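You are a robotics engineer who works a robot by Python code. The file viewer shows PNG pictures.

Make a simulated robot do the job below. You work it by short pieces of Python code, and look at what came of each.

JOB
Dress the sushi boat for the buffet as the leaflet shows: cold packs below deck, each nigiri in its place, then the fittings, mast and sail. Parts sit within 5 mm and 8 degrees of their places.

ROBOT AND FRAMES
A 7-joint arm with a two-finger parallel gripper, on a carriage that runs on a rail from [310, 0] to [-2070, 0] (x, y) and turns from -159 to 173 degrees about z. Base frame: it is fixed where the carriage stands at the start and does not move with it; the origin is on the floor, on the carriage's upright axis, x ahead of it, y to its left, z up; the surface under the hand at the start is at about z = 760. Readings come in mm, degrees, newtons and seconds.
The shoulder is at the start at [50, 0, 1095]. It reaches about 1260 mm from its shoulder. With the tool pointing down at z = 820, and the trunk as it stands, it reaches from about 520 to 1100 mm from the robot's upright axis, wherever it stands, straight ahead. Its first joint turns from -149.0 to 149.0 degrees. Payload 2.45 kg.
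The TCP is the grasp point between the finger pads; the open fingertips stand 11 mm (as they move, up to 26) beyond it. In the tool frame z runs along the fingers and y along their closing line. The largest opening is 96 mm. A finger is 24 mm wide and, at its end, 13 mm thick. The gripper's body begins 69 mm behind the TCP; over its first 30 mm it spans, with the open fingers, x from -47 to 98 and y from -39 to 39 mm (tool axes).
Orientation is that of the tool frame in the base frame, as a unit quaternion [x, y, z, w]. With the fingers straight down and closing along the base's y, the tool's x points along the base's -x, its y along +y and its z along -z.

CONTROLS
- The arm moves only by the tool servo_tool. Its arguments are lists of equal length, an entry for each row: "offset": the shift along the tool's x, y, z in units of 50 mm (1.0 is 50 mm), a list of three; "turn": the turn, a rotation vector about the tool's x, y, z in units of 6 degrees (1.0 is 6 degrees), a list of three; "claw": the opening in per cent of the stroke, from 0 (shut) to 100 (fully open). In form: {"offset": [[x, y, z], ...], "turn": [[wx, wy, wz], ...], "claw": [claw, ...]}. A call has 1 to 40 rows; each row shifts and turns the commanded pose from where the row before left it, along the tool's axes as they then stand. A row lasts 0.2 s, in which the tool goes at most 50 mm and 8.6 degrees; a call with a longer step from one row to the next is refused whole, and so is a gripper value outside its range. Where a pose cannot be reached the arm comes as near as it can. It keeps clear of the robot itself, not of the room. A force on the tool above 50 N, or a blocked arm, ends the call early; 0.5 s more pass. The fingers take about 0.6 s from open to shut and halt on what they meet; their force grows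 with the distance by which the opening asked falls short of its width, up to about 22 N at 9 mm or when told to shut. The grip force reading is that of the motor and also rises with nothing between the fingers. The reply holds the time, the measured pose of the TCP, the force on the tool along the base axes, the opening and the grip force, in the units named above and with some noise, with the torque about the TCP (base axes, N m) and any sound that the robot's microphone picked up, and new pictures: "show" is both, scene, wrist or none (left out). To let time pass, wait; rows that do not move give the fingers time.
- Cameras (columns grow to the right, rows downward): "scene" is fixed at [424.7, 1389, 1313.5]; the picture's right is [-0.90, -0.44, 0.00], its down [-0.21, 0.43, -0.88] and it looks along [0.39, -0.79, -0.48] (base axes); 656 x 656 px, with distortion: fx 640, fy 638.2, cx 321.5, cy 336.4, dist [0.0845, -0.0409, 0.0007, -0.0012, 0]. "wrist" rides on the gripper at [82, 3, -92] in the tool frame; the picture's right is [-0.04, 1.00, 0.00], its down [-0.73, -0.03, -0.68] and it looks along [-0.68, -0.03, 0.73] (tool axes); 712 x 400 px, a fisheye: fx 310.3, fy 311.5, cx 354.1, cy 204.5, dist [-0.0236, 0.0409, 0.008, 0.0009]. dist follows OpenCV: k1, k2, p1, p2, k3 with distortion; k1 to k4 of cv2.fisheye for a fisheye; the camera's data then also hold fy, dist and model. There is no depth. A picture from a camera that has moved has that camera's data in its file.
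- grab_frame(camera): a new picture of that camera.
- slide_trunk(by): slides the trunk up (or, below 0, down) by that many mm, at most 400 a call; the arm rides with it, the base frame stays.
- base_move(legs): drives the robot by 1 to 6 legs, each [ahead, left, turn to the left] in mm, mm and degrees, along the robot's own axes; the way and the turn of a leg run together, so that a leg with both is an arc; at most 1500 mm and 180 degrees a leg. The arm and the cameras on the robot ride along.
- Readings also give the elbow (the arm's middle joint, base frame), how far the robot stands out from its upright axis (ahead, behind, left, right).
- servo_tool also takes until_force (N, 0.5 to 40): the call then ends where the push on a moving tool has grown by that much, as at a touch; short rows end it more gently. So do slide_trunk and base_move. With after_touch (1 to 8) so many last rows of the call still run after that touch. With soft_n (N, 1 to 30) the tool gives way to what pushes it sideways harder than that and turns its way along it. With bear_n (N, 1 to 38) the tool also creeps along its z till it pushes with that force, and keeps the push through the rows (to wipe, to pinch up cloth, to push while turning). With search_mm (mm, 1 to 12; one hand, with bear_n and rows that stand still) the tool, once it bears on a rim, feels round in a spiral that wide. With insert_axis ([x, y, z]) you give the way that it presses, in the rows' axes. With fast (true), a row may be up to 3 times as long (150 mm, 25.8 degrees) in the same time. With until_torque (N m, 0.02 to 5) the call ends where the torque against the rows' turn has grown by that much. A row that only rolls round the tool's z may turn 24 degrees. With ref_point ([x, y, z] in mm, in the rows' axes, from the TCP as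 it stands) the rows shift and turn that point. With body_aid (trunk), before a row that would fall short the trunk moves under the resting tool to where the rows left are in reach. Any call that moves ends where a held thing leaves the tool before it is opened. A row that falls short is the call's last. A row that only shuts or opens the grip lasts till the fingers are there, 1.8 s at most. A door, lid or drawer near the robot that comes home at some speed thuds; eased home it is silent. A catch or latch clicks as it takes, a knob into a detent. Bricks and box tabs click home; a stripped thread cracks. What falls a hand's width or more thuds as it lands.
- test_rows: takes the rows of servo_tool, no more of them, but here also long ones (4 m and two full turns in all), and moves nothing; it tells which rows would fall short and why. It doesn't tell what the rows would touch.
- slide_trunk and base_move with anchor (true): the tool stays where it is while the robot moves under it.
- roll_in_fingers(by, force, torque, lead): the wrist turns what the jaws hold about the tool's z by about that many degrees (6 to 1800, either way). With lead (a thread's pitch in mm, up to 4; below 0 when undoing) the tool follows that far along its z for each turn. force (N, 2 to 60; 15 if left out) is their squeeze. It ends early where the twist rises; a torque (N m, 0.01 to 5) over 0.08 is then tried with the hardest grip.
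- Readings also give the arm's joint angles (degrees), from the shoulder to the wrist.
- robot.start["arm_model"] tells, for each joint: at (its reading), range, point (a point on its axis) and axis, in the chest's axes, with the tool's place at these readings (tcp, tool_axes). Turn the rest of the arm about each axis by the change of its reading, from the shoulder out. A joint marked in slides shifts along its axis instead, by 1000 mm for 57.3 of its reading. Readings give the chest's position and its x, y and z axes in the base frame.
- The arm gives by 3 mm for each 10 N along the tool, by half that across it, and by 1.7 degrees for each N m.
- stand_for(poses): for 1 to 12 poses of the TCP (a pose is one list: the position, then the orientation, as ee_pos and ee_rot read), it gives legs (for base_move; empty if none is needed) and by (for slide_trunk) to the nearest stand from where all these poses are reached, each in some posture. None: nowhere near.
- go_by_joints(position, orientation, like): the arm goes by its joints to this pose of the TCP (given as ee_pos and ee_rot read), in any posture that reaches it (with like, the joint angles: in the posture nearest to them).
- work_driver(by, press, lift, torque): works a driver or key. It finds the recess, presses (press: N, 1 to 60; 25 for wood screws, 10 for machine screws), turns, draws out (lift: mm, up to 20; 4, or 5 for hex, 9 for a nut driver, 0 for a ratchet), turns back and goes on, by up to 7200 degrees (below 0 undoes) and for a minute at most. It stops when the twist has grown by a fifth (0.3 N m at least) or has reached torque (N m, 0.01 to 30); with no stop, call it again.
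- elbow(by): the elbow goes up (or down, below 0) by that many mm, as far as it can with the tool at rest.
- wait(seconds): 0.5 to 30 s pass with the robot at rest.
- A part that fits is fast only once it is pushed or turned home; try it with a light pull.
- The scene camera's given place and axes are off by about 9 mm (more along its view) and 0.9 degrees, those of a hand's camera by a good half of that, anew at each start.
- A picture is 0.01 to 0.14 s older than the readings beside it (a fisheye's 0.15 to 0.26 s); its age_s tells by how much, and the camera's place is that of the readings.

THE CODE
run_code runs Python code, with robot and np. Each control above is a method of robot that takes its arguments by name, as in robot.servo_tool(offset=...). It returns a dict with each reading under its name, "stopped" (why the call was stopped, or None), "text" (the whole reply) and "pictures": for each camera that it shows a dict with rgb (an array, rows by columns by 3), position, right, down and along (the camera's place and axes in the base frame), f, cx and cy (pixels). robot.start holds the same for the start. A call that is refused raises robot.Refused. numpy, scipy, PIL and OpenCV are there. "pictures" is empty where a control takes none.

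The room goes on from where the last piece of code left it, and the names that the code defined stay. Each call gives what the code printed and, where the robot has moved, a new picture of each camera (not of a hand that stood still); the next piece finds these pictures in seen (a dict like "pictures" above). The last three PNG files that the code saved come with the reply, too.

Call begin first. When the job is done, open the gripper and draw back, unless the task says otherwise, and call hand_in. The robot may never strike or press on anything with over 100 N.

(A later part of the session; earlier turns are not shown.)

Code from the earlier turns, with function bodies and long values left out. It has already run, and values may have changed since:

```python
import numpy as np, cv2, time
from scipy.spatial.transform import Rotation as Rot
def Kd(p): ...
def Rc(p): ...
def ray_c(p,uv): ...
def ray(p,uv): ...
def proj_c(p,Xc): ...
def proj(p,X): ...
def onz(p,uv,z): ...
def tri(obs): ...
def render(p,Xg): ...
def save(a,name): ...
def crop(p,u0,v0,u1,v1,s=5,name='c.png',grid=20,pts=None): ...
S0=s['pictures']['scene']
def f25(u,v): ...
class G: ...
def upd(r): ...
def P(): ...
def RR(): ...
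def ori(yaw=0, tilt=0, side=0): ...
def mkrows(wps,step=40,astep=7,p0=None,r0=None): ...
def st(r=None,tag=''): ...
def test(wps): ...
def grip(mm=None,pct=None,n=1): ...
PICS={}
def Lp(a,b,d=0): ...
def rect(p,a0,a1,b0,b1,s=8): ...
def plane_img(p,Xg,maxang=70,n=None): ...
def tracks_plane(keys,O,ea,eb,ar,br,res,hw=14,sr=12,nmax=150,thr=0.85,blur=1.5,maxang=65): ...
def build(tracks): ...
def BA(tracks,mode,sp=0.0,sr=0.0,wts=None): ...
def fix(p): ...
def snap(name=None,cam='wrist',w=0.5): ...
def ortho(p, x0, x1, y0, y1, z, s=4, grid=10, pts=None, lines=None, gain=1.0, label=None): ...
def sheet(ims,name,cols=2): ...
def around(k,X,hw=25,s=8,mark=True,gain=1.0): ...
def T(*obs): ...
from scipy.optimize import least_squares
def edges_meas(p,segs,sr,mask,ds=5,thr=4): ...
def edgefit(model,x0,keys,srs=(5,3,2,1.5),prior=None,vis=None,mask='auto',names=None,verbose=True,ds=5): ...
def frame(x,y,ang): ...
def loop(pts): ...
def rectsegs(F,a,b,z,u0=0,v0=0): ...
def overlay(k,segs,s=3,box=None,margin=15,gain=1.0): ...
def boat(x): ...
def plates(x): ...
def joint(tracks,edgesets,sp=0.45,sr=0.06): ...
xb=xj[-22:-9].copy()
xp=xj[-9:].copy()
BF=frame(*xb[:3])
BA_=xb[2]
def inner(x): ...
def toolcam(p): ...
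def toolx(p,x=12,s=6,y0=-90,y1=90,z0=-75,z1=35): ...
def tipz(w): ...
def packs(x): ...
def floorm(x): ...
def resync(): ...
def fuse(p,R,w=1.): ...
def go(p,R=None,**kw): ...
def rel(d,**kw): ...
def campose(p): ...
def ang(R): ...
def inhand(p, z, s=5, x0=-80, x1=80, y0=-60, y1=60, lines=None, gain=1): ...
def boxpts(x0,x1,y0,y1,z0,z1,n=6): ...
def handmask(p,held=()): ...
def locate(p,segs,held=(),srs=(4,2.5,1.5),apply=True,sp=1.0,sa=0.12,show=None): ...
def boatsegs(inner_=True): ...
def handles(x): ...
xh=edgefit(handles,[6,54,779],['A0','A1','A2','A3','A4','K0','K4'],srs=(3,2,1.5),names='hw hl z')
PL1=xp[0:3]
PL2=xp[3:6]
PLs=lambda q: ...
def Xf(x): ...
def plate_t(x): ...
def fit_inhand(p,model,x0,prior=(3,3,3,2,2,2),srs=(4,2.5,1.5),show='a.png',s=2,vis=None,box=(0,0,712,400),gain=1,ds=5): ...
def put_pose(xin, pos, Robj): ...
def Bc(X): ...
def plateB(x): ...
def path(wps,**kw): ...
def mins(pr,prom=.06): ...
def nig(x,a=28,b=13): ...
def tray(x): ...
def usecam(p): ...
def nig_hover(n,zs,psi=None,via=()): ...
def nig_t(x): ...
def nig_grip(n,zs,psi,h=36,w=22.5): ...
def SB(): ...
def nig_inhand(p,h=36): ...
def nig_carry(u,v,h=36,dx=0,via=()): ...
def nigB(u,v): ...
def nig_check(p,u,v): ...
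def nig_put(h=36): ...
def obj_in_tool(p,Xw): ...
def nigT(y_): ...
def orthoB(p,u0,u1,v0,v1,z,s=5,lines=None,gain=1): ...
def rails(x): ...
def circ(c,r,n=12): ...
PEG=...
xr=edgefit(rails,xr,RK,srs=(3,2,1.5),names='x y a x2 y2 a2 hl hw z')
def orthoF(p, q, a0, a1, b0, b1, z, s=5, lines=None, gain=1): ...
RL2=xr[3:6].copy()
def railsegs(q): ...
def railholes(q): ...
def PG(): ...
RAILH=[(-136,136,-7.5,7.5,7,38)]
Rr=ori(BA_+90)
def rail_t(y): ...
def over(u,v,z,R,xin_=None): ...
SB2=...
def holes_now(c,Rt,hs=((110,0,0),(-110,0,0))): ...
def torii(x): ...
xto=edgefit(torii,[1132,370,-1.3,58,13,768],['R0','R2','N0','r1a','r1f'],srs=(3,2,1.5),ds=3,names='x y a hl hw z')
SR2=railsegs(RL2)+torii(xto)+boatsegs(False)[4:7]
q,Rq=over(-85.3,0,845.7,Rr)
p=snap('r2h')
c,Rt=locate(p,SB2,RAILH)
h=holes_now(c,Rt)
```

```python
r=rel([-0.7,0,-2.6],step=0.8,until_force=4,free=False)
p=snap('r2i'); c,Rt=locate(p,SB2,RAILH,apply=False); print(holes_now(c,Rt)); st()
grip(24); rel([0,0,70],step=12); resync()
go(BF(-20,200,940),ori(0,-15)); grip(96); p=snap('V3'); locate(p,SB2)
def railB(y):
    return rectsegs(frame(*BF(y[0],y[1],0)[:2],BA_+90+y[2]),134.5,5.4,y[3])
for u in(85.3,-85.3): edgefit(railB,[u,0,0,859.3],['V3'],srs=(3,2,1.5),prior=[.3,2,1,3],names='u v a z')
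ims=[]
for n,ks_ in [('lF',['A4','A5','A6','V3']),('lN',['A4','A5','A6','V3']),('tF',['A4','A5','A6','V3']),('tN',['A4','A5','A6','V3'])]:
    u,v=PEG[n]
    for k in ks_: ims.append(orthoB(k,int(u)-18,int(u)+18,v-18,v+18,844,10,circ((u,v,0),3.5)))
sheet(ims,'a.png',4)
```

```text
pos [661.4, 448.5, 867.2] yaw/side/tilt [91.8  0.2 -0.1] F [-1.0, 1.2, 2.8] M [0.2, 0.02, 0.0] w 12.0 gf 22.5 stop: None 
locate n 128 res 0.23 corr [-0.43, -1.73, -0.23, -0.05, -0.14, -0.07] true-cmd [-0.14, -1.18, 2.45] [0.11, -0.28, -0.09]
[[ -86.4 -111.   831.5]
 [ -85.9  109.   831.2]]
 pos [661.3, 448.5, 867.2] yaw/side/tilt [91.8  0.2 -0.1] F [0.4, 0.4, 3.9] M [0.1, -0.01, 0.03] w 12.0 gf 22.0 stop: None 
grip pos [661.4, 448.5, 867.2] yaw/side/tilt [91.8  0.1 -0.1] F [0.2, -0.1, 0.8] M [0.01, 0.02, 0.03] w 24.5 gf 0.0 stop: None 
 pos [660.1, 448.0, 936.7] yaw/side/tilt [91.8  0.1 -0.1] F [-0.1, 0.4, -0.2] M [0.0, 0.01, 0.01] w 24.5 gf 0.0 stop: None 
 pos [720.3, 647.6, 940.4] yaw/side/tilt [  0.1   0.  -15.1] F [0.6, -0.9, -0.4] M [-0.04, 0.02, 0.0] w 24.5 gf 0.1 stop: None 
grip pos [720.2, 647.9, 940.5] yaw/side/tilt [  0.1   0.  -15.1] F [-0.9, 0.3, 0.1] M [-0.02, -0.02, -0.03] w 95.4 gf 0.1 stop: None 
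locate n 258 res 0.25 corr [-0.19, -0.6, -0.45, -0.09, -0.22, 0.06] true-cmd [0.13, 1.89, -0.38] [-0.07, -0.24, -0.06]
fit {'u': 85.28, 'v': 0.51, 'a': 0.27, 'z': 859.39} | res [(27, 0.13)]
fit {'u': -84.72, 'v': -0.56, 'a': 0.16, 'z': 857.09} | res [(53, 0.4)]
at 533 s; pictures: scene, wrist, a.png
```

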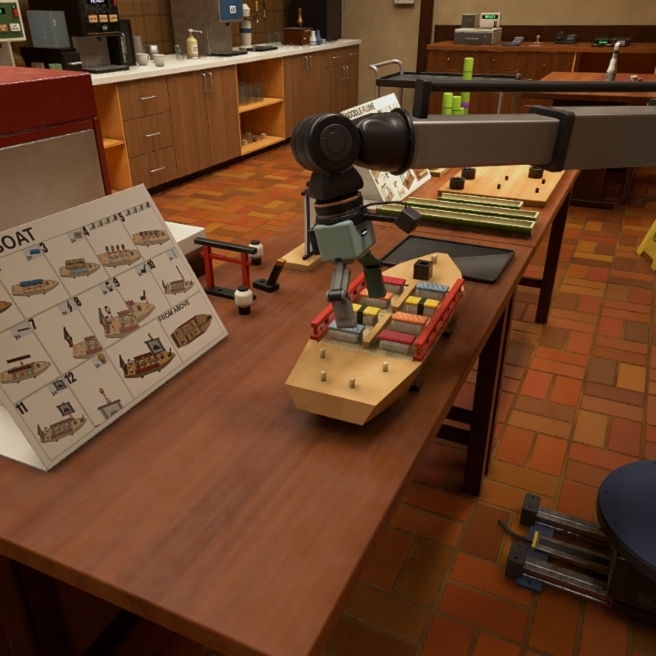

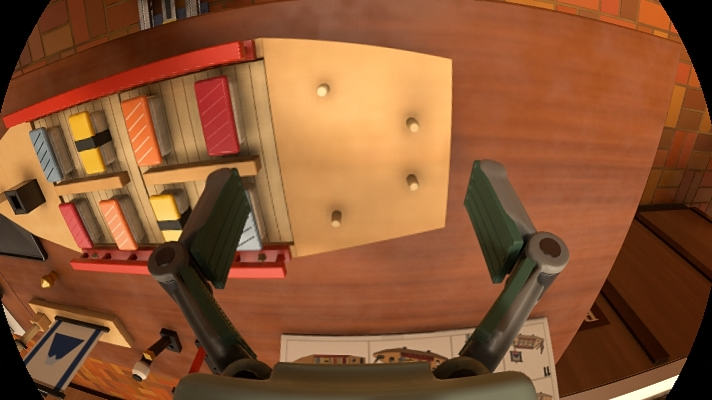

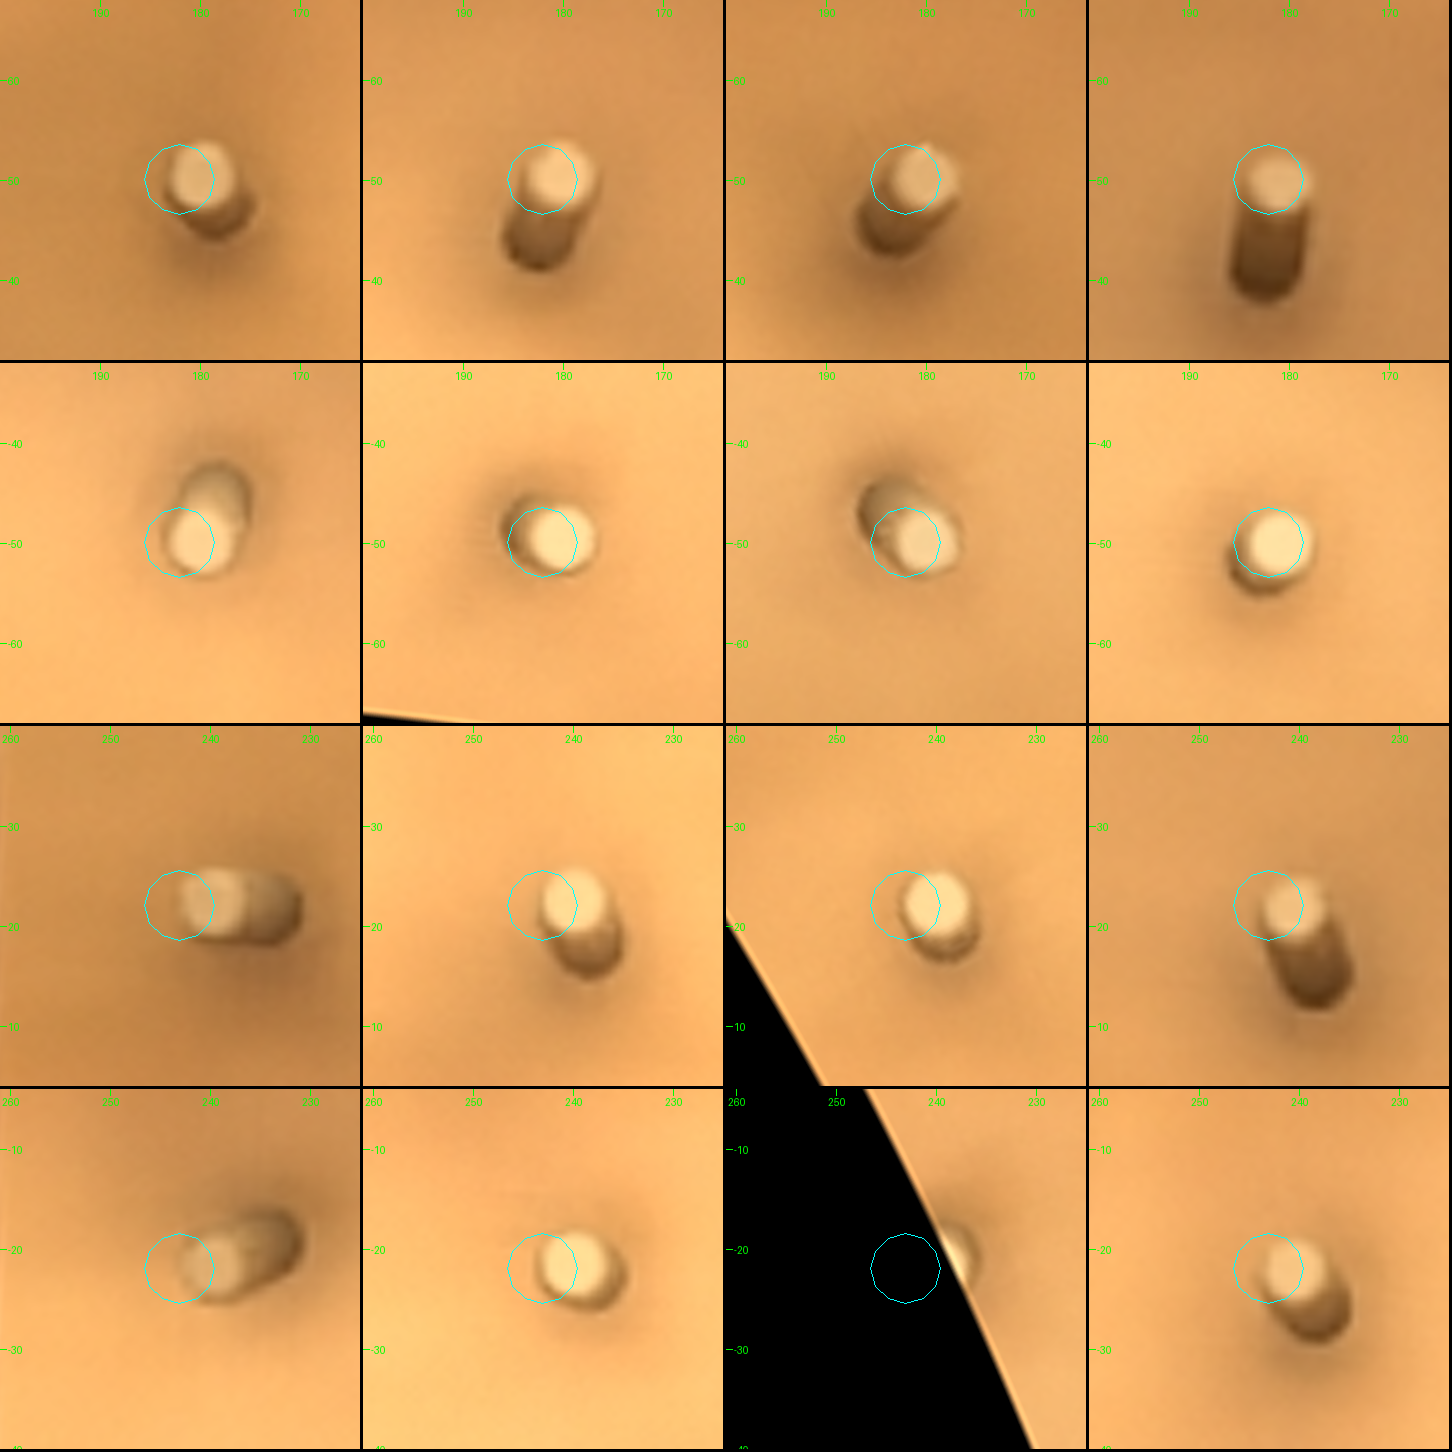

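```python
G.claw=44/96*100
path([([900,450,960],ori(0,0)),([1134,370,950],ori(-1.2)),([1134,370,920],None)],step=30)
p=snap('t0'); handmask(p)
def toriitop(x): return rectsegs(frame(*xto[:3]),x[0],x[1],x[2])
xtt=edgefit(toriitop,[70,7.5,876],['R0','R2','R3','t0','R1'],srs=(4,3,2,1.5),ds=3,names='hl hw z')
sheet([overlay(k,torii(xto)+toriitop(xtt),3,gain=1.4) for k in ('t0','R2')],'a.png',2)
```

```text
pos [1136.3, 370.3, 917.3] yaw/side/tilt [-0.9  0.2 -0.6] F [0.9, -0.1, 0.0] M [-0.01, -0.04, 0.0] w 44.5 gf 0.0 stop: None 
fit {'hl': 70.62, 'hw': 7.23, 'z': 874.61} | res [(8, 0.62), (56, 0.34), (61, 0.81), (57, 0.49), (16, 0.23)]
at 538 s; pictures: scene, wrist, a.png
```

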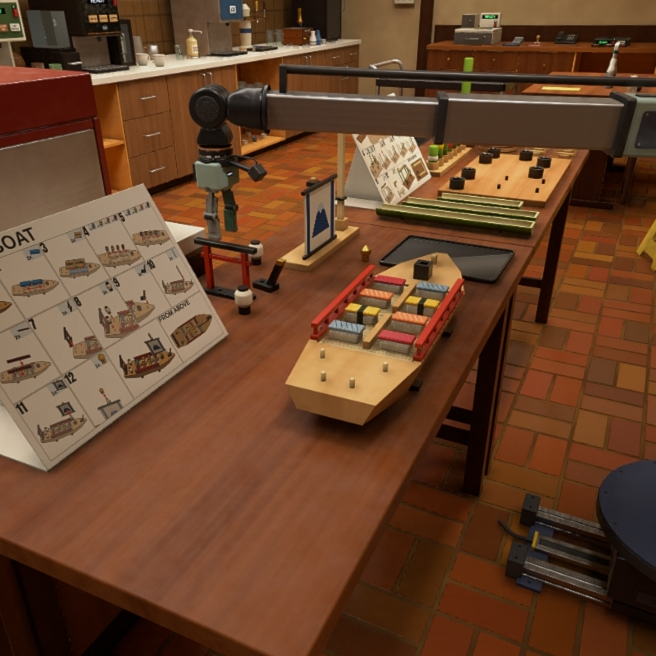

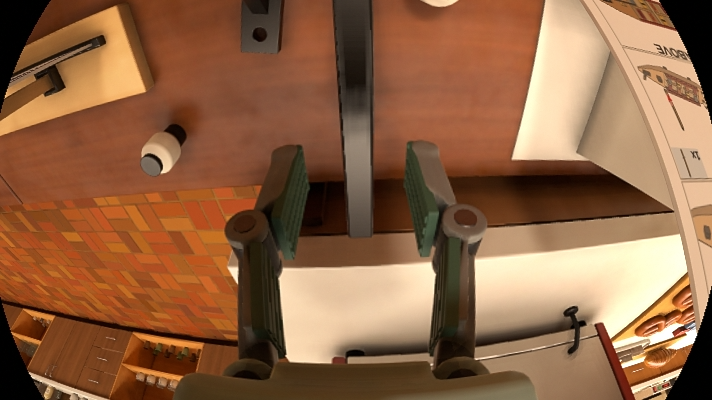

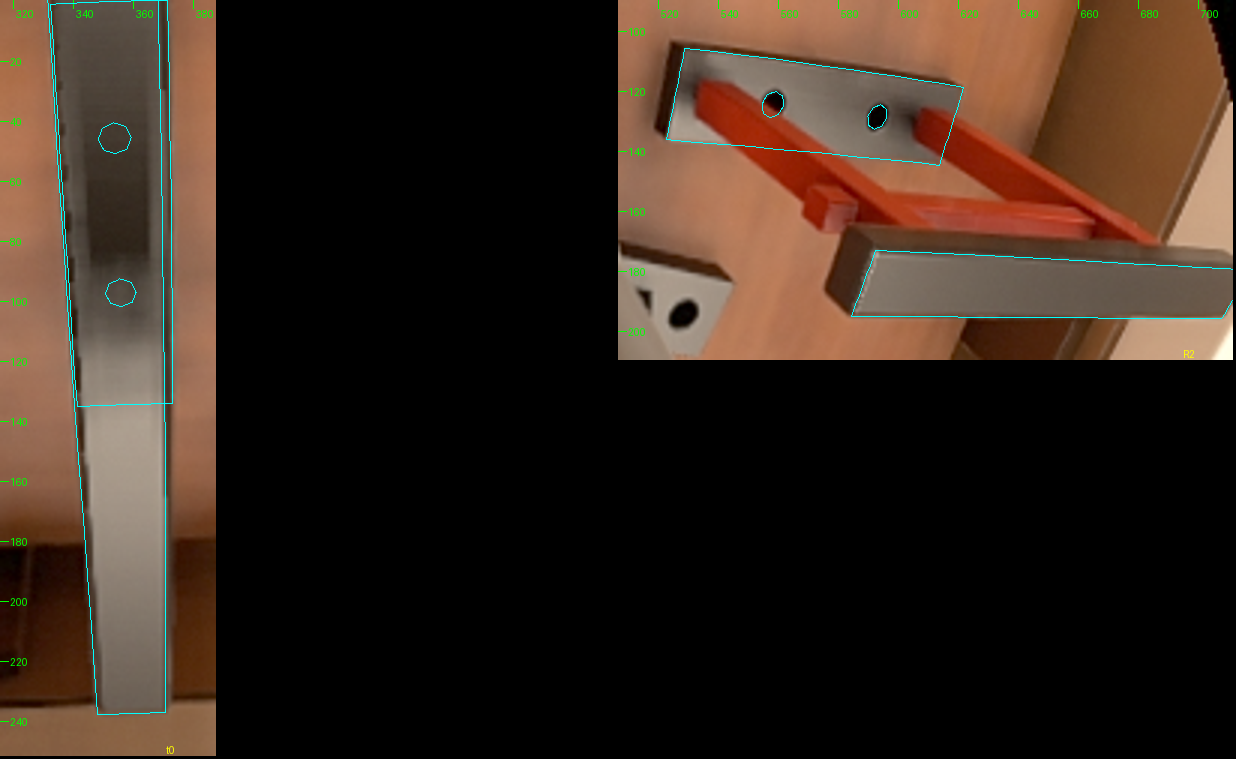

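```python
def prow(x):
    F=frame(*x[:3]); return rectsegs(F,x[3],x[4],x[5])+circ(F(x[6],0,x[5]),x[7],10)
xpr=edgefit(prow,[1087,302,-11,24,15,770,10,5.3],['R2','N0','R3','R0'],srs=(4,3,2,1.5),ds=2.5,names='x y a hl hw z ho hr')
def rack(x): return rectsegs(frame(*x[:3]),x[3],x[4],x[5])
xrk=edgefit(rack,[1083,33,0,40,147,776],['N0','N1','N2','N3','N4','N5','mB0','R3','R2'],srs=(5,3,2,1.5),names='x y a hw hl z')
ST=prow(xpr)+rack(xrk)+rectsegs(frame(*xto[:3]),70.6,7.7,874.3)
c,Rt=locate(PICS['t0'],ST,show='a.png')
sheet([overlay(k,prow(xpr),8,gain=1.6,margin=25) for k in ('R2','N0','R3','t0')],'b.png',2)
```

```text
fit {'x': 1085.57, 'y': 301.37, 'a': -11.47, 'hl': 25.46, 'hw': 14.4, 'z': 770.22, 'ho': 10.74, 'hr': 5.5} | res [(18, 0.44), (38, 0.13), (60, 0.2), (12, 0.32)]
fit {'x': 1080.56, 'y': 35.36, 'a': 0.07, 'hw': 39.64, 'hl': 149.36, 'z': 777.12} | res [(34, 0.13), (45, 0.91), (25, 0.37), (27, 0.29), (49, 0.59), (24, 0.26), (61, 0.36), (49, 0.26), (9, 0.62)]
locate n 142 res 0.43 corr [1.02, -0.61, 1.1, -0.12, -0.03, -0.21] true-cmd [0.19, -1.5, -0.05] [0.01, 0.07, -0.27]
at 538 s; pictures: a.png, b.png
```

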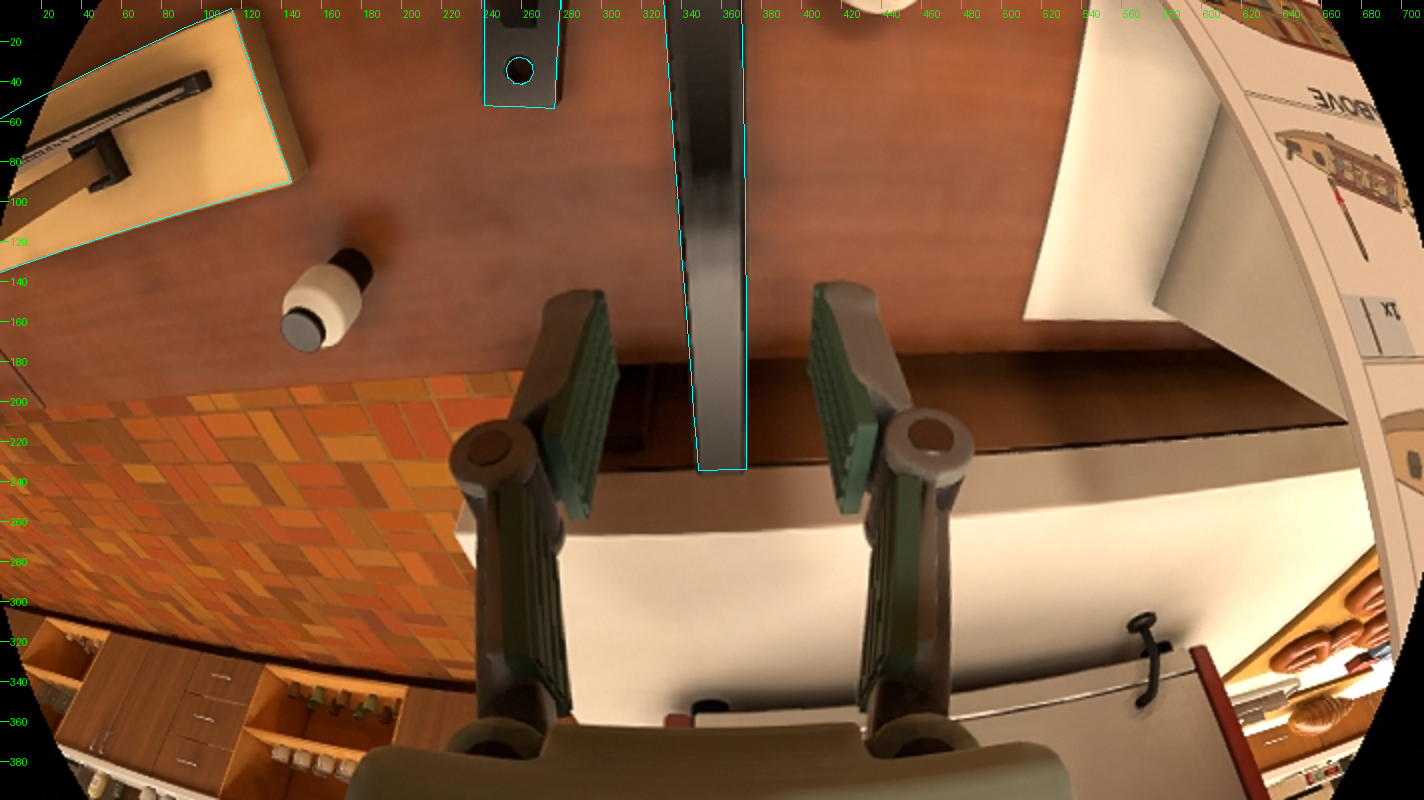

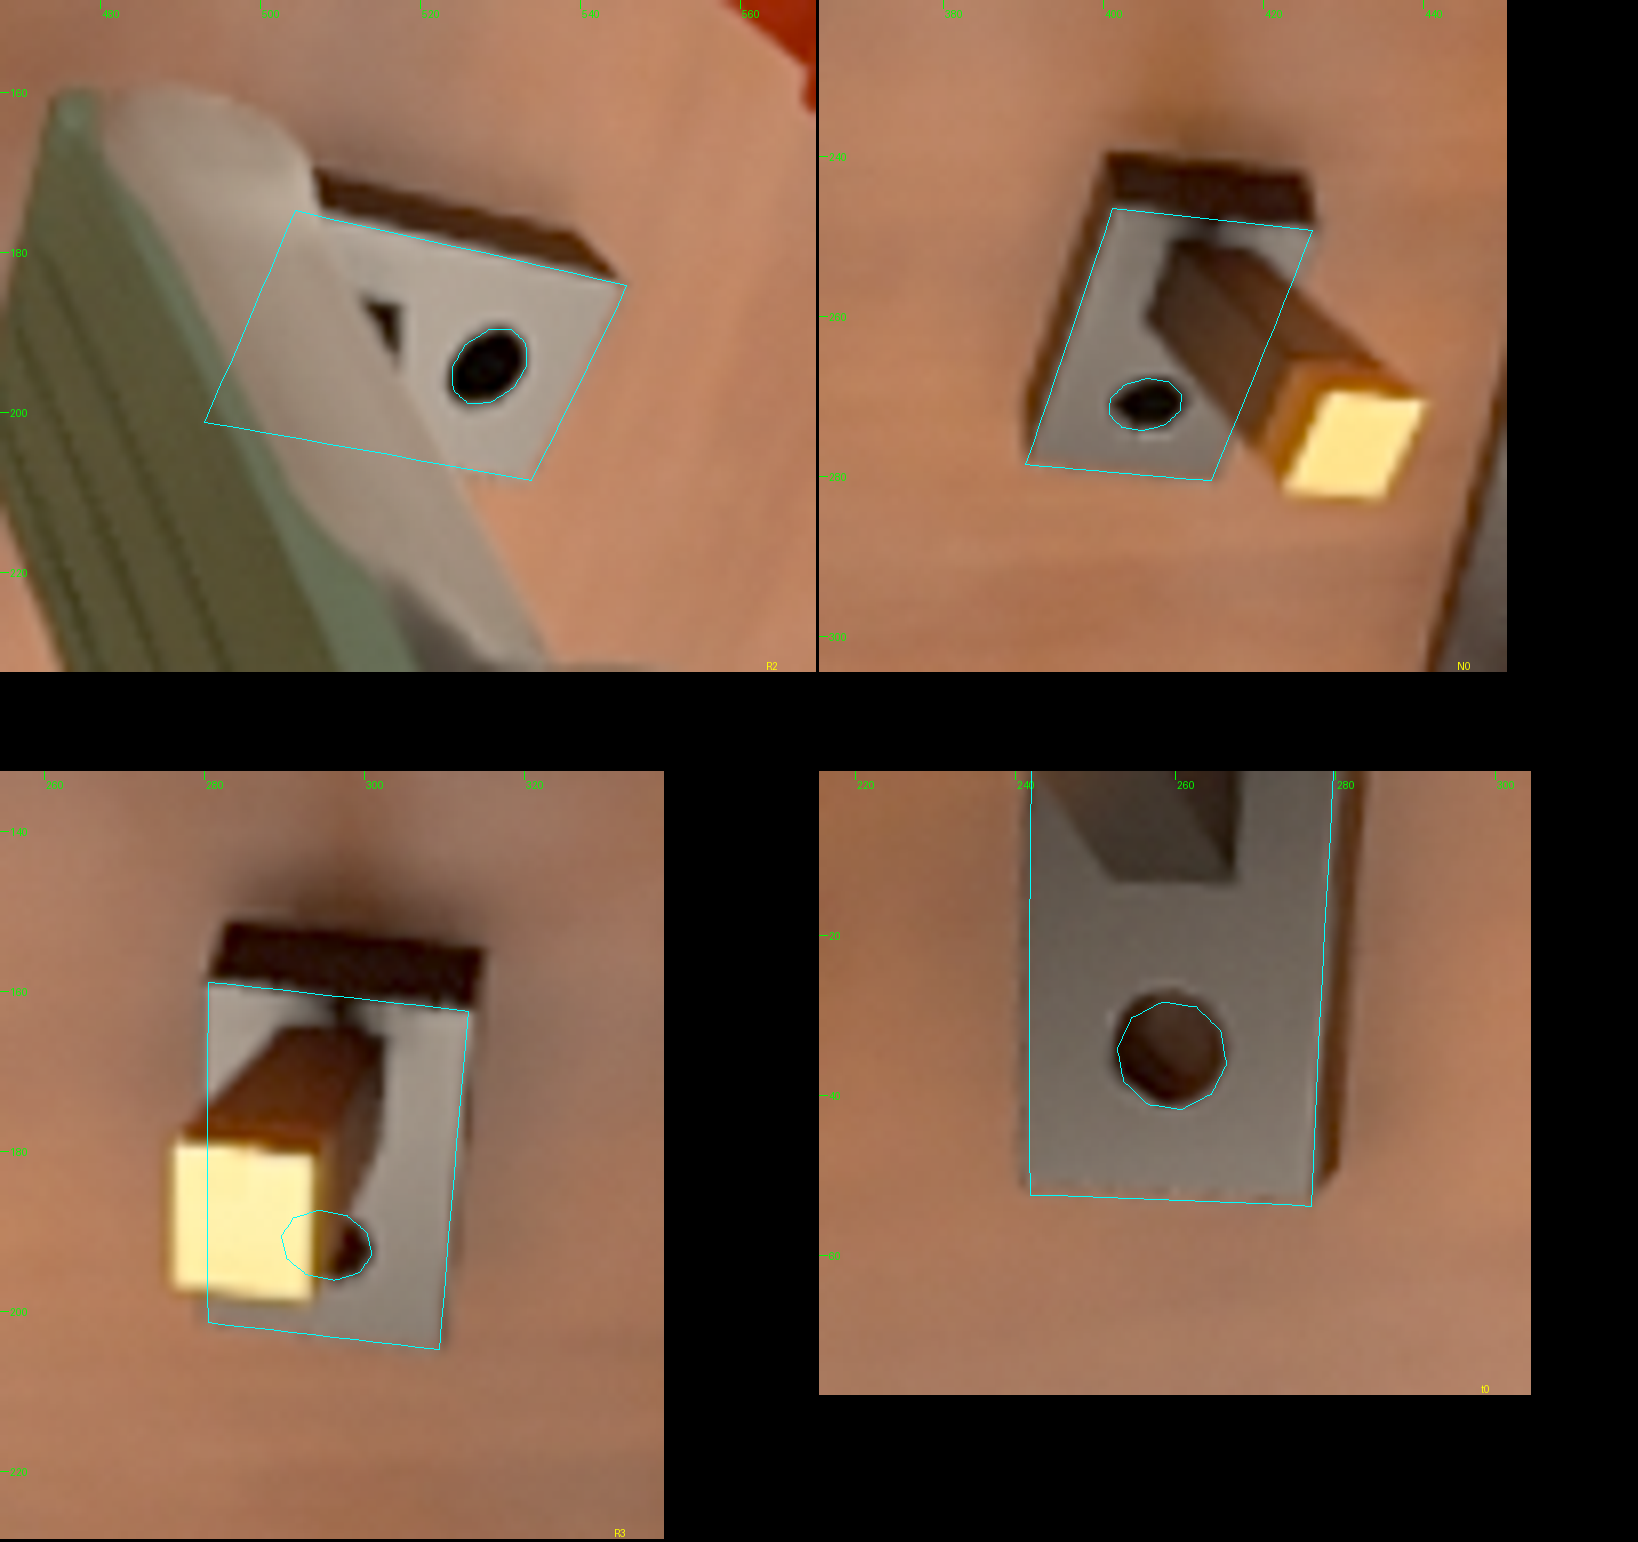

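```python
Ft=frame(*xto[:3])
beam=[(Ft(-70,8,873),Ft(70,8,873)),(Ft(-70,-8,873),Ft(70,-8,873))]
ST=prow(xpr)+rack(xrk)+beam
locate(PICS['t0'],ST)
go([xto[0],xto[1],878],ori(xto[2]),step=7,until_force=2.5,free=False)
p=snap('t1'); c,Rt=locate(p,ST,show='a.png'); print('gate base in tool',Rt.inv().apply(np.r_[xto[:2],760]-c),ang(Rt))
```

```text
locate n 140 res 0.38 corr [0.21, -0.02, 0.11, -0.01, -0.01, -0.06] true-cmd [0.21, -0.02, 0.11] [-0.01, -0.01, -0.06]
 pos [1132.9, 370.3, 876.7] yaw/side/tilt [-0.9  0.   0.1] F [-0.3, 0.4, 0.0] M [0.0, 0.01, 0.02] w 44.5 gf 0.1 stop: None 
locate n 135 res 0.37 corr [-0.08, -1.17, 1.27, -0.09, 0.04, -0.22] true-cmd [-1.58, 0.29, -0.21] [-0.04, -0.07, 0.1]
gate base in tool [ -1.4  -0.2 117.8] [-1.1 -0.   0.1]
at 540 s; pictures: scene, wrist, a.png
```

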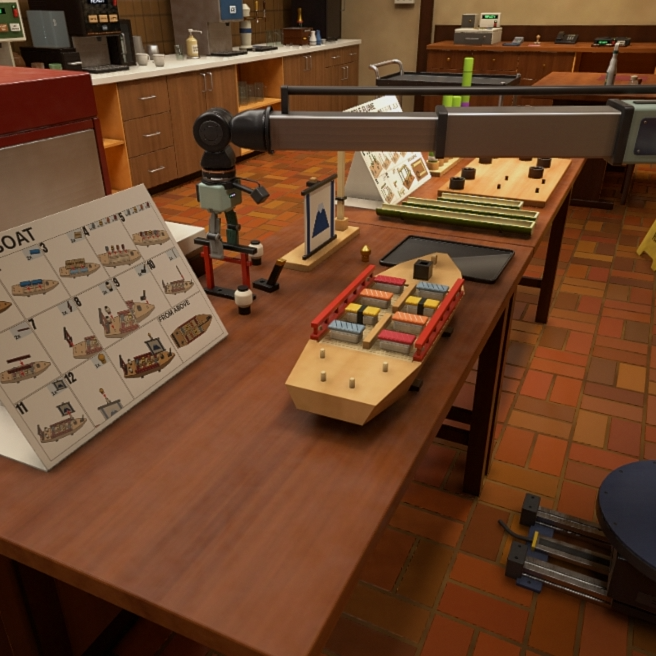

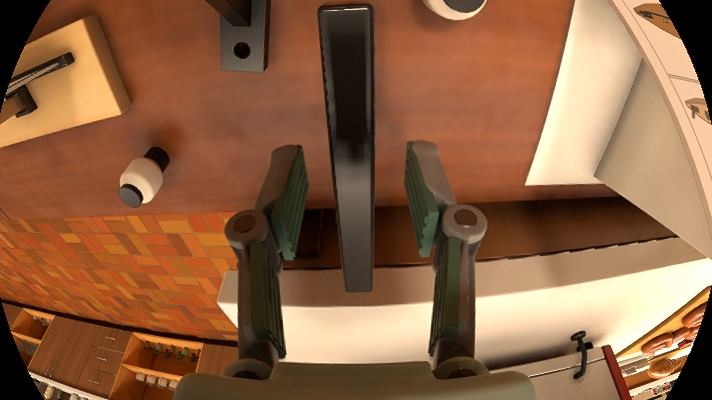

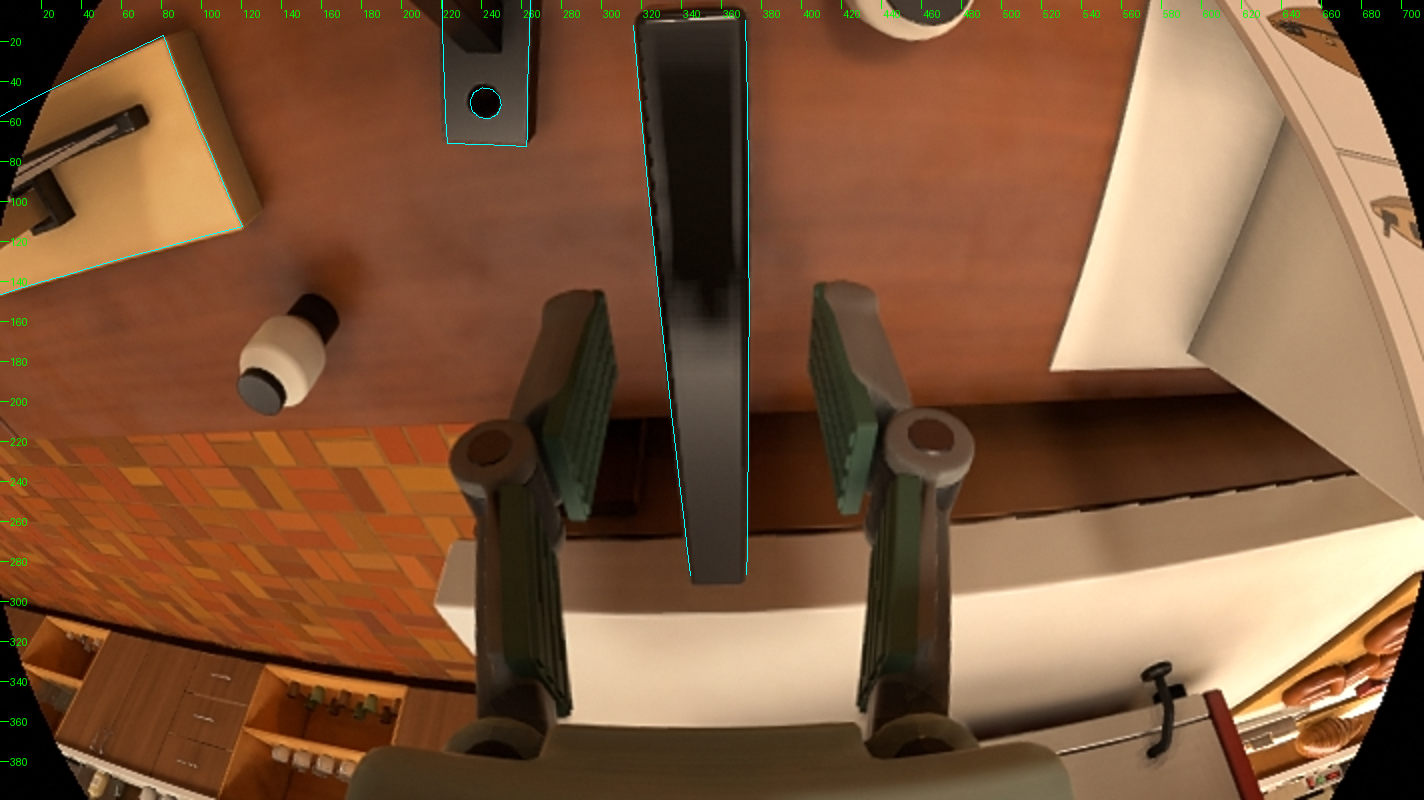

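```python
grip(20); grip(0); p=snap('t2'); st()
c,Rt=locate(p,ST); print('gate base in tool',Rt.inv().apply(np.r_[xto[:2],760]-c),ang(Rt))
rel([0,0,25],step=8); p=snap('t3'); st()
sheet([inhand(PICS[k],3.8,7,-80,80,-15,15,gain=1.8,lines=rectsegs(frame(-1.4,0,0),72,8,0)) for k in('t1','t2','t3')],'a.png',3)
def gate_t(y):
    F=Xf(np.r_[y[0],y[1],y[2],0,0,y[3]]); return [(F(-70,8,1),F(70,8,1)),(F(-70,-8,1),F(70,-8,1)),(F(-71.6,-6,0.4),F(-71.6,6,0.4)),(F(71.8,-6,11.5),F(71.8,6,11.5))]
for k in('t1','t2','t3'): fit_inhand(PICS[k],gate_t,[-1.4,0,3.8,0],prior=[3,1,3,1],show=None,srs=(3,2,1.5),ds=2)
```

```text
grip pos [1132.9, 370.2, 876.6] yaw/side/tilt [-0.9  0.  -0. ] F [0.0, 0.4, 0.0] M [-0.01, 0.01, -0.01] w 20.2 gf 0.0 stop: None 
grip pos [1132.9, 370.2, 876.6] yaw/side/tilt [-0.9  0.  -0. ] F [-1.0, -0.2, -0.1] M [0.0, 0.01, -0.01] w 15.2 gf 22.2 stop: None 
 pos [1132.9, 370.2, 876.6] yaw/side/tilt [-0.9  0.  -0. ] F [0.0, 0.3, 0.7] M [-0.03, -0.02, -0.03] w 15.2 gf 21.7 stop: None 
locate n 104 res 0.42 corr [0.07, -0.69, 1.94, -0.09, 0.01, -0.31] true-cmd [0.15, 0.45, 0.67] [-0.01, -0.03, -0.1]
gate base in tool [ -1.2  -0.6 118.5] [-1.2 -0.1  0.1]
 pos [1131.0, 370.2, 902.0] yaw/side/tilt [-0.9  0.   0.1] F [0.7, -0.3, -0.1] M [0.0, -0.01, 0.02] w 15.2 gf 22.4 stop: None 
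 pos [1130.9, 370.2, 902.0] yaw/side/tilt [-0.9  0.   0.1] F [0.4, 0.5, -0.7] M [0.03, 0.0, -0.03] w 15.2 gf 21.5 stop: None 
fit [-3.99, -0.36, 3.83, 0.2] | res [(78, 0.22)]
fit [-3.97, -0.17, 3.86, 0.45] | res [(48, 0.11)]
fit [-3.05, 0.12, 3.3, 0.14] | res [(47, 0.15)]
at 544 s; pictures: scene, wrist, a.png
```

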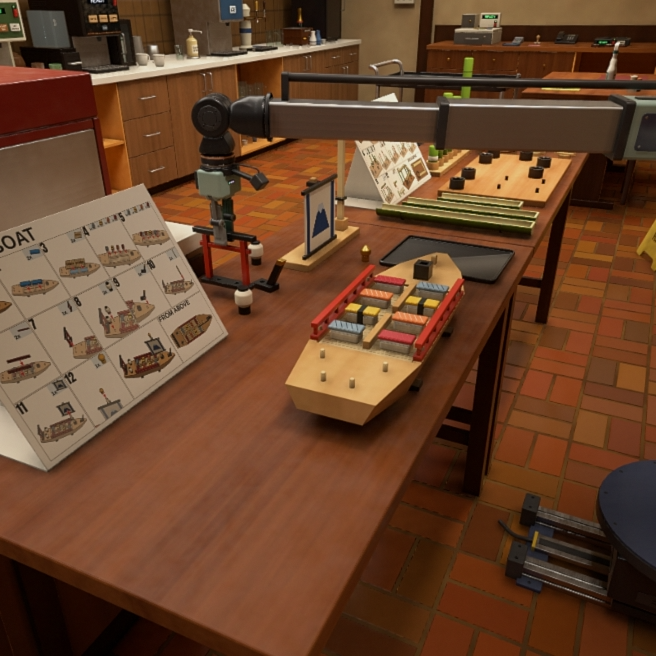

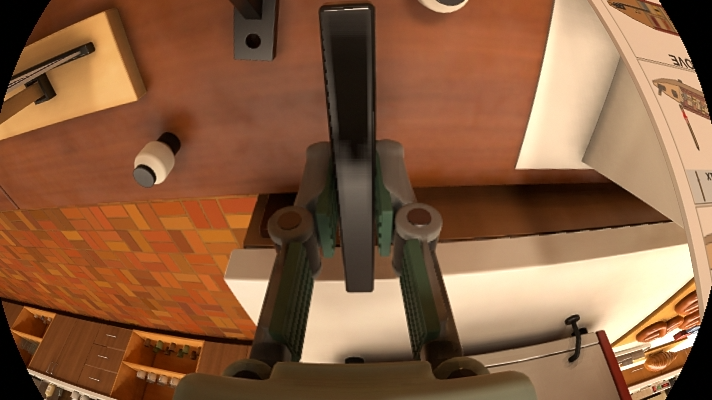

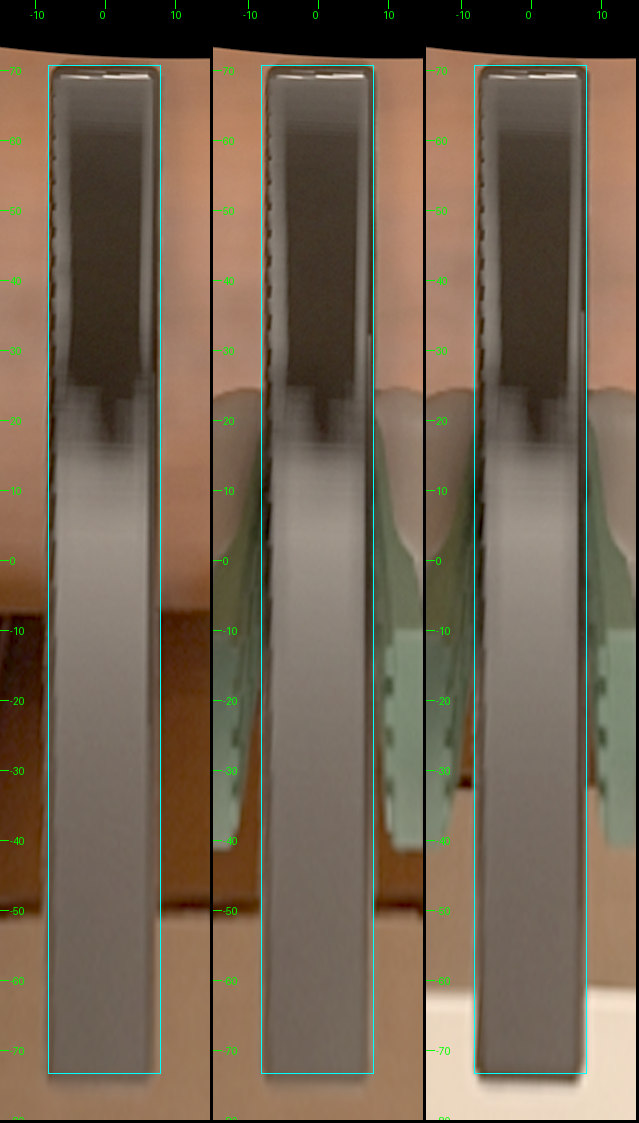

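```python
xin=np.array([-1.8,0.1,118.0,0,0,0.15]); Rg=ori(BA_)
GATE=[(-76,72,-8.5,8.5,3,16),(-61,57,-14.5,14.5,110,118)]
def pegsegs():
    S=[]
    for u,v in((50,180),(-50,180),(22,240),(-22,240)): S+=circ(BF(u,v,843.8),3.3,6)
    return S
q,Rq=over(0,240,862,Rg)
path([([G.cp[0],G.cp[1],1010],None),([880,420,1010],None),([q[0],q[1],1010],Rq),(q,Rq)],step=25)
GH=((22,0,0),(-22,0,0))
SB3=SB2+railB([85.3,0,0,859.3])+railB([-85.3,0,0,859.3])
p=snap('t4'); c,Rt=locate(p,SB2,GATE); print(holes_now(c,Rt,GH))
q,Rq=over(0,240,848,Rg); go(q,Rq,step=4,until_force=2.5,free=False)
p=snap('t5'); c,Rt=locate(p,SB2,GATE,show='a.png'); print(holes_now(c,Rt,GH))
fit_inhand(p,gate_t,[-1.4,0,3.8,0],prior=[3,1,3,1],show=None,srs=(3,2,1.5),ds=2)
# calibrate the scene camera on the boat and other known edges
SC=snap(cam='scene',w=0)
def scam(x,p=SC):
    q=dict(p); q['position']=np.array(S0['position'])+x[:3]; q['right'],q['down'],q['along']=(Rot.from_rotvec(np.radians(x[3:6])).as_matrix()@Rc(S0)).T; q.pop('lab',None); return q
obs=[((715,958),BF(68.1,270.1,829.8)),((938,1015),BF(-68.1,270.1,829.8)),((403,1007),frame(*PL2)(77.1,-69.1,767)),((268,1147),frame(*PL2)(77.1,69.1,767)),((534,1201),frame(*PL2)(-77.1,69.1,767)),((640,1047),frame(*PL2)(-77.1,-69.1,767)),
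((688,1105),frame(*PL1)(77.1,-69.1,767)),((555,1267),frame(*PL1)(77.1,69.1,767)),((852,1362),frame(*PL1)(-77.1,69.1,767)),((952,1179),frame(*PL1)(-77.1,-69.1,767)),((1085,637),BF(0,-264,844)),((698,654),frame(*xrk[:3])(39.6,149.4,777)),((358,460),Lp(431,304))]
U=np.array([f25(*o[0]) for o in obs]); XW=np.array([o[1] for o in obs])
xs=least_squares(lambda x:np.r_[(proj(scam(x),XW)-U).ravel(),x[:3]/8,x[3:]/1],np.zeros(6),loss='soft_l1').x; print(xs,(proj(scam(xs),XW)-U).T)
```

```text
!! lands off [-1.2 -1.5 -5.3] [-0.1 -0.2 -0.2]
 pos [736.2, 686.8, 974.7] yaw/side/tilt [ 1.7 -0.1  0.2] F [0.0, 0.6, -0.4] M [0.01, -0.03, -0.01] w 15.2 gf 21.5 stop: None 
locate n 219 res 0.22 corr [-1.25, 0.28, -0.82, -0.04, -0.05, 0.02] true-cmd [-1.43, 0.73, 1.06] [-0.14, -0.07, 0.07]
[[-24.  238.9 857.9]
 [ 20.  238.8 858.1]]
 pos [737.6, 687.4, 967.6] yaw/side/tilt [1.7 0.2 0.1] F [-0.2, -0.3, -0.4] M [-0.02, 0.05, 0.01] w 15.2 gf 22.2 stop: None 
locate n 211 res 0.22 corr [-1.77, 0.77, -0.3, -0.13, -0.07, 0.04] true-cmd [0.06, 0.34, 0.77] [0.22, -0.07, -0.09]
[[-21.8 240.8 848.7]
 [ 22.2 240.8 848.8]]
fit [-2.28, 0.14, 2.76, 0.16] | res [(33, 0.09)]
[-3.9 -0.3 -1.3 -0.3 -0.7 -0.4] [[-1.   0.8  0.8  0.3 -0.6  0.1  0.7  0.  -0.9  0.3  0.1 -1.   0. ]
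 [ 0.4 -0.9  0.2 -0.1  0.4  1.3 -0.3 -0.3  0.5 -0.7  1.7 -1.2 -0.3]]
at 553 s; pictures: scene, wrist, a.png
```

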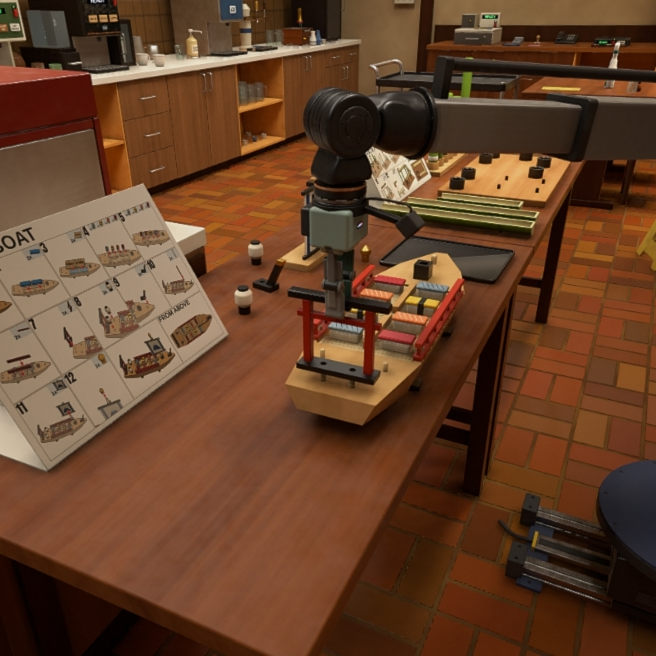

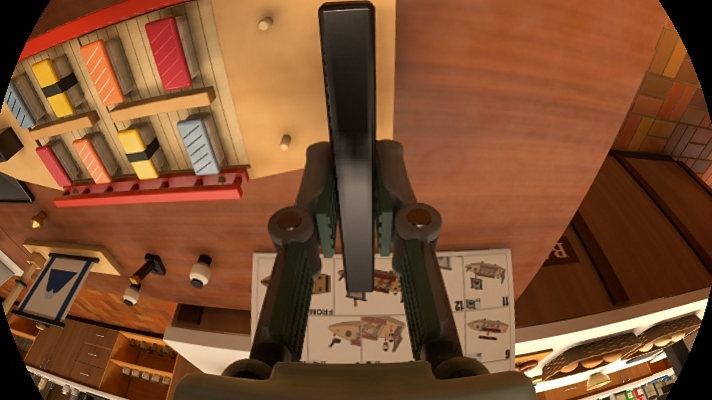

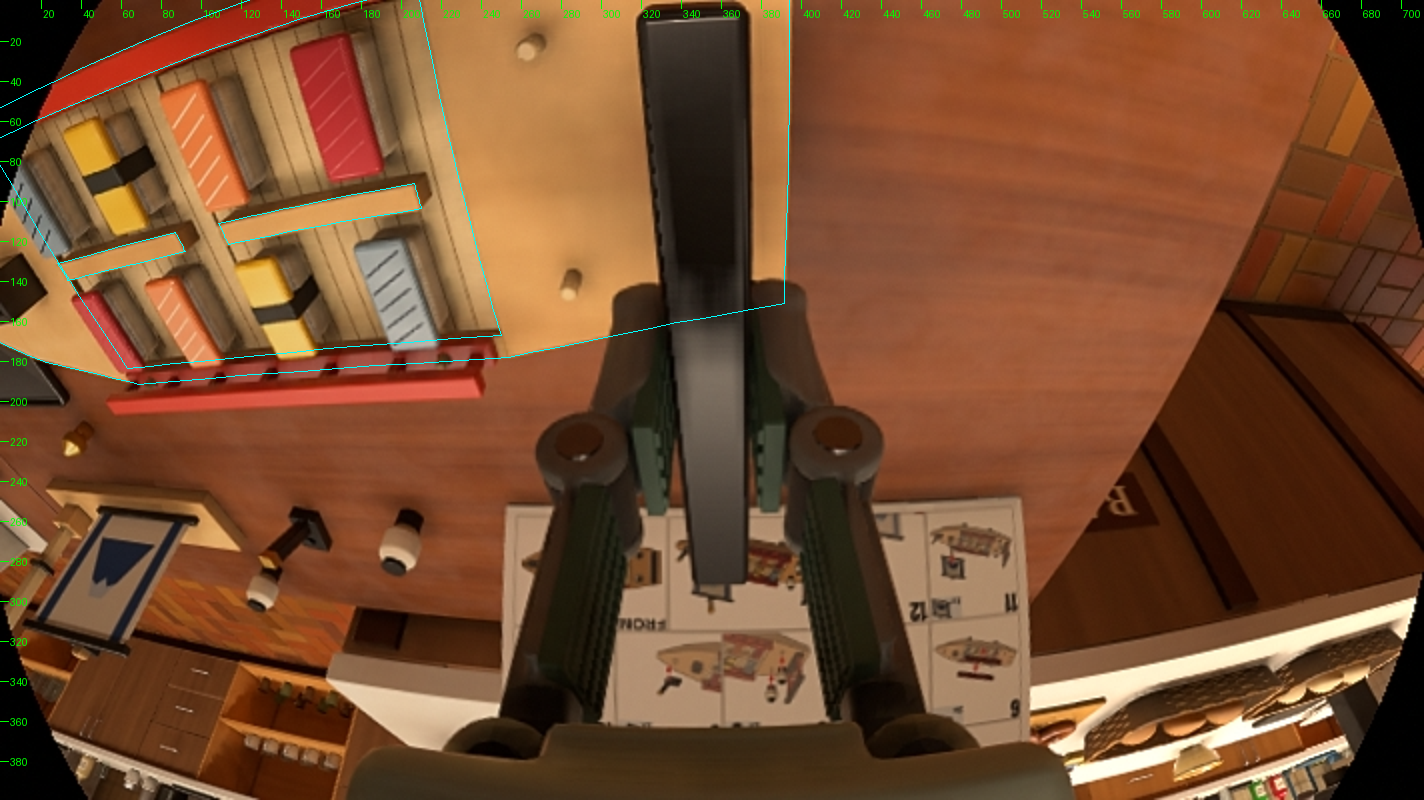

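```python
def scene_avg(n=4):
    ims=[]
    for i in range(n):
        p=snap(cam='scene',w=0); ims.append(p['rgb'].astype(float))
    p['rgb']=np.mean(ims,0).round().astype(np.uint8); return scam(xs,p)
def refine_scene(p,segs,srs=(3,2,1.5)):
    global xs
    for sr in srs:
        m=edges_meas(scam(xs,p),np.array(segs),sr,None); s_=np.array(segs)[m[:,0].astype(int)]; X=s_[:,0]+m[:,1:2]*(s_[:,1]-s_[:,0])
        f=lambda x: np.r_[((proj(scam(x,p),X)-m[:,2:4])*m[:,4:6]).sum(1)*m[:,6],x[:3]/10,x[3:]/2]
        xs=least_squares(f,xs,loss='soft_l1',f_scale=.4).x
    print('scene',np.round(xs,2).tolist(),np.median(np.abs(f(xs))))
p0=dict(S0); refine_scene(p0,boat(xb)+plates(xp)+rails(xr)+rack(xrk)+handles(xh))
SCN=scene_avg()
c,Rt=PICS['t5']['tcp'],PICS['t5']['R']; F=Xf(xin)
def gate_w(c,Rt,d=(0,0,0)):
    Fw=lambda a,b,z: c+Rt.apply(F(a,b,z))+np.array(d)
    return rectsegs(Fw,58,14,-7.5)+[(Fw(58,14,0),Fw(-58,14,0)),(Fw(58,14,0),Fw(58,-14,0))]+rectsegs(Fw,71.5,7.5,-114.5)+[(Fw(*a),Fw(*b)) for a,b in circ((22,0,-7.5),4.5,8)+circ((-22,0,-7.5),4.5,8)]
d=edgefit(lambda d:gate_w(c,Rt,d)[:6],[0,0,0],[SCN],srs=(2,1.5),prior=[3,3,.5],ds=2,names='dx dy dz')
sheet([overlay(SCN,gate_w(c,Rt)+boat(xb)[:1]+boat(xb)[-2:]+pegsegs()[12:],7,(280,280,400,410),gain=1.5),crop(SCN,280,280,400,410,7,None)],'b.png')
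sheet([inhand(PICS[k],3.8,7,-80,80,-15,15,gain=1.8,lines=rectsegs(frame(-1.4,0,0),72,8,0)) for k in('t3','t4','t5')],'c.png',3)
```

```text
scene [-0.76, 1.38, -0.59, -0.4, -0.32, -0.43] 0.13954073205894432
fit {'dx': 0.23, 'dy': -2.05, 'dz': 0.11} | res [(90, 0.22)]
at 553 s; pictures: b.png, c.png
```

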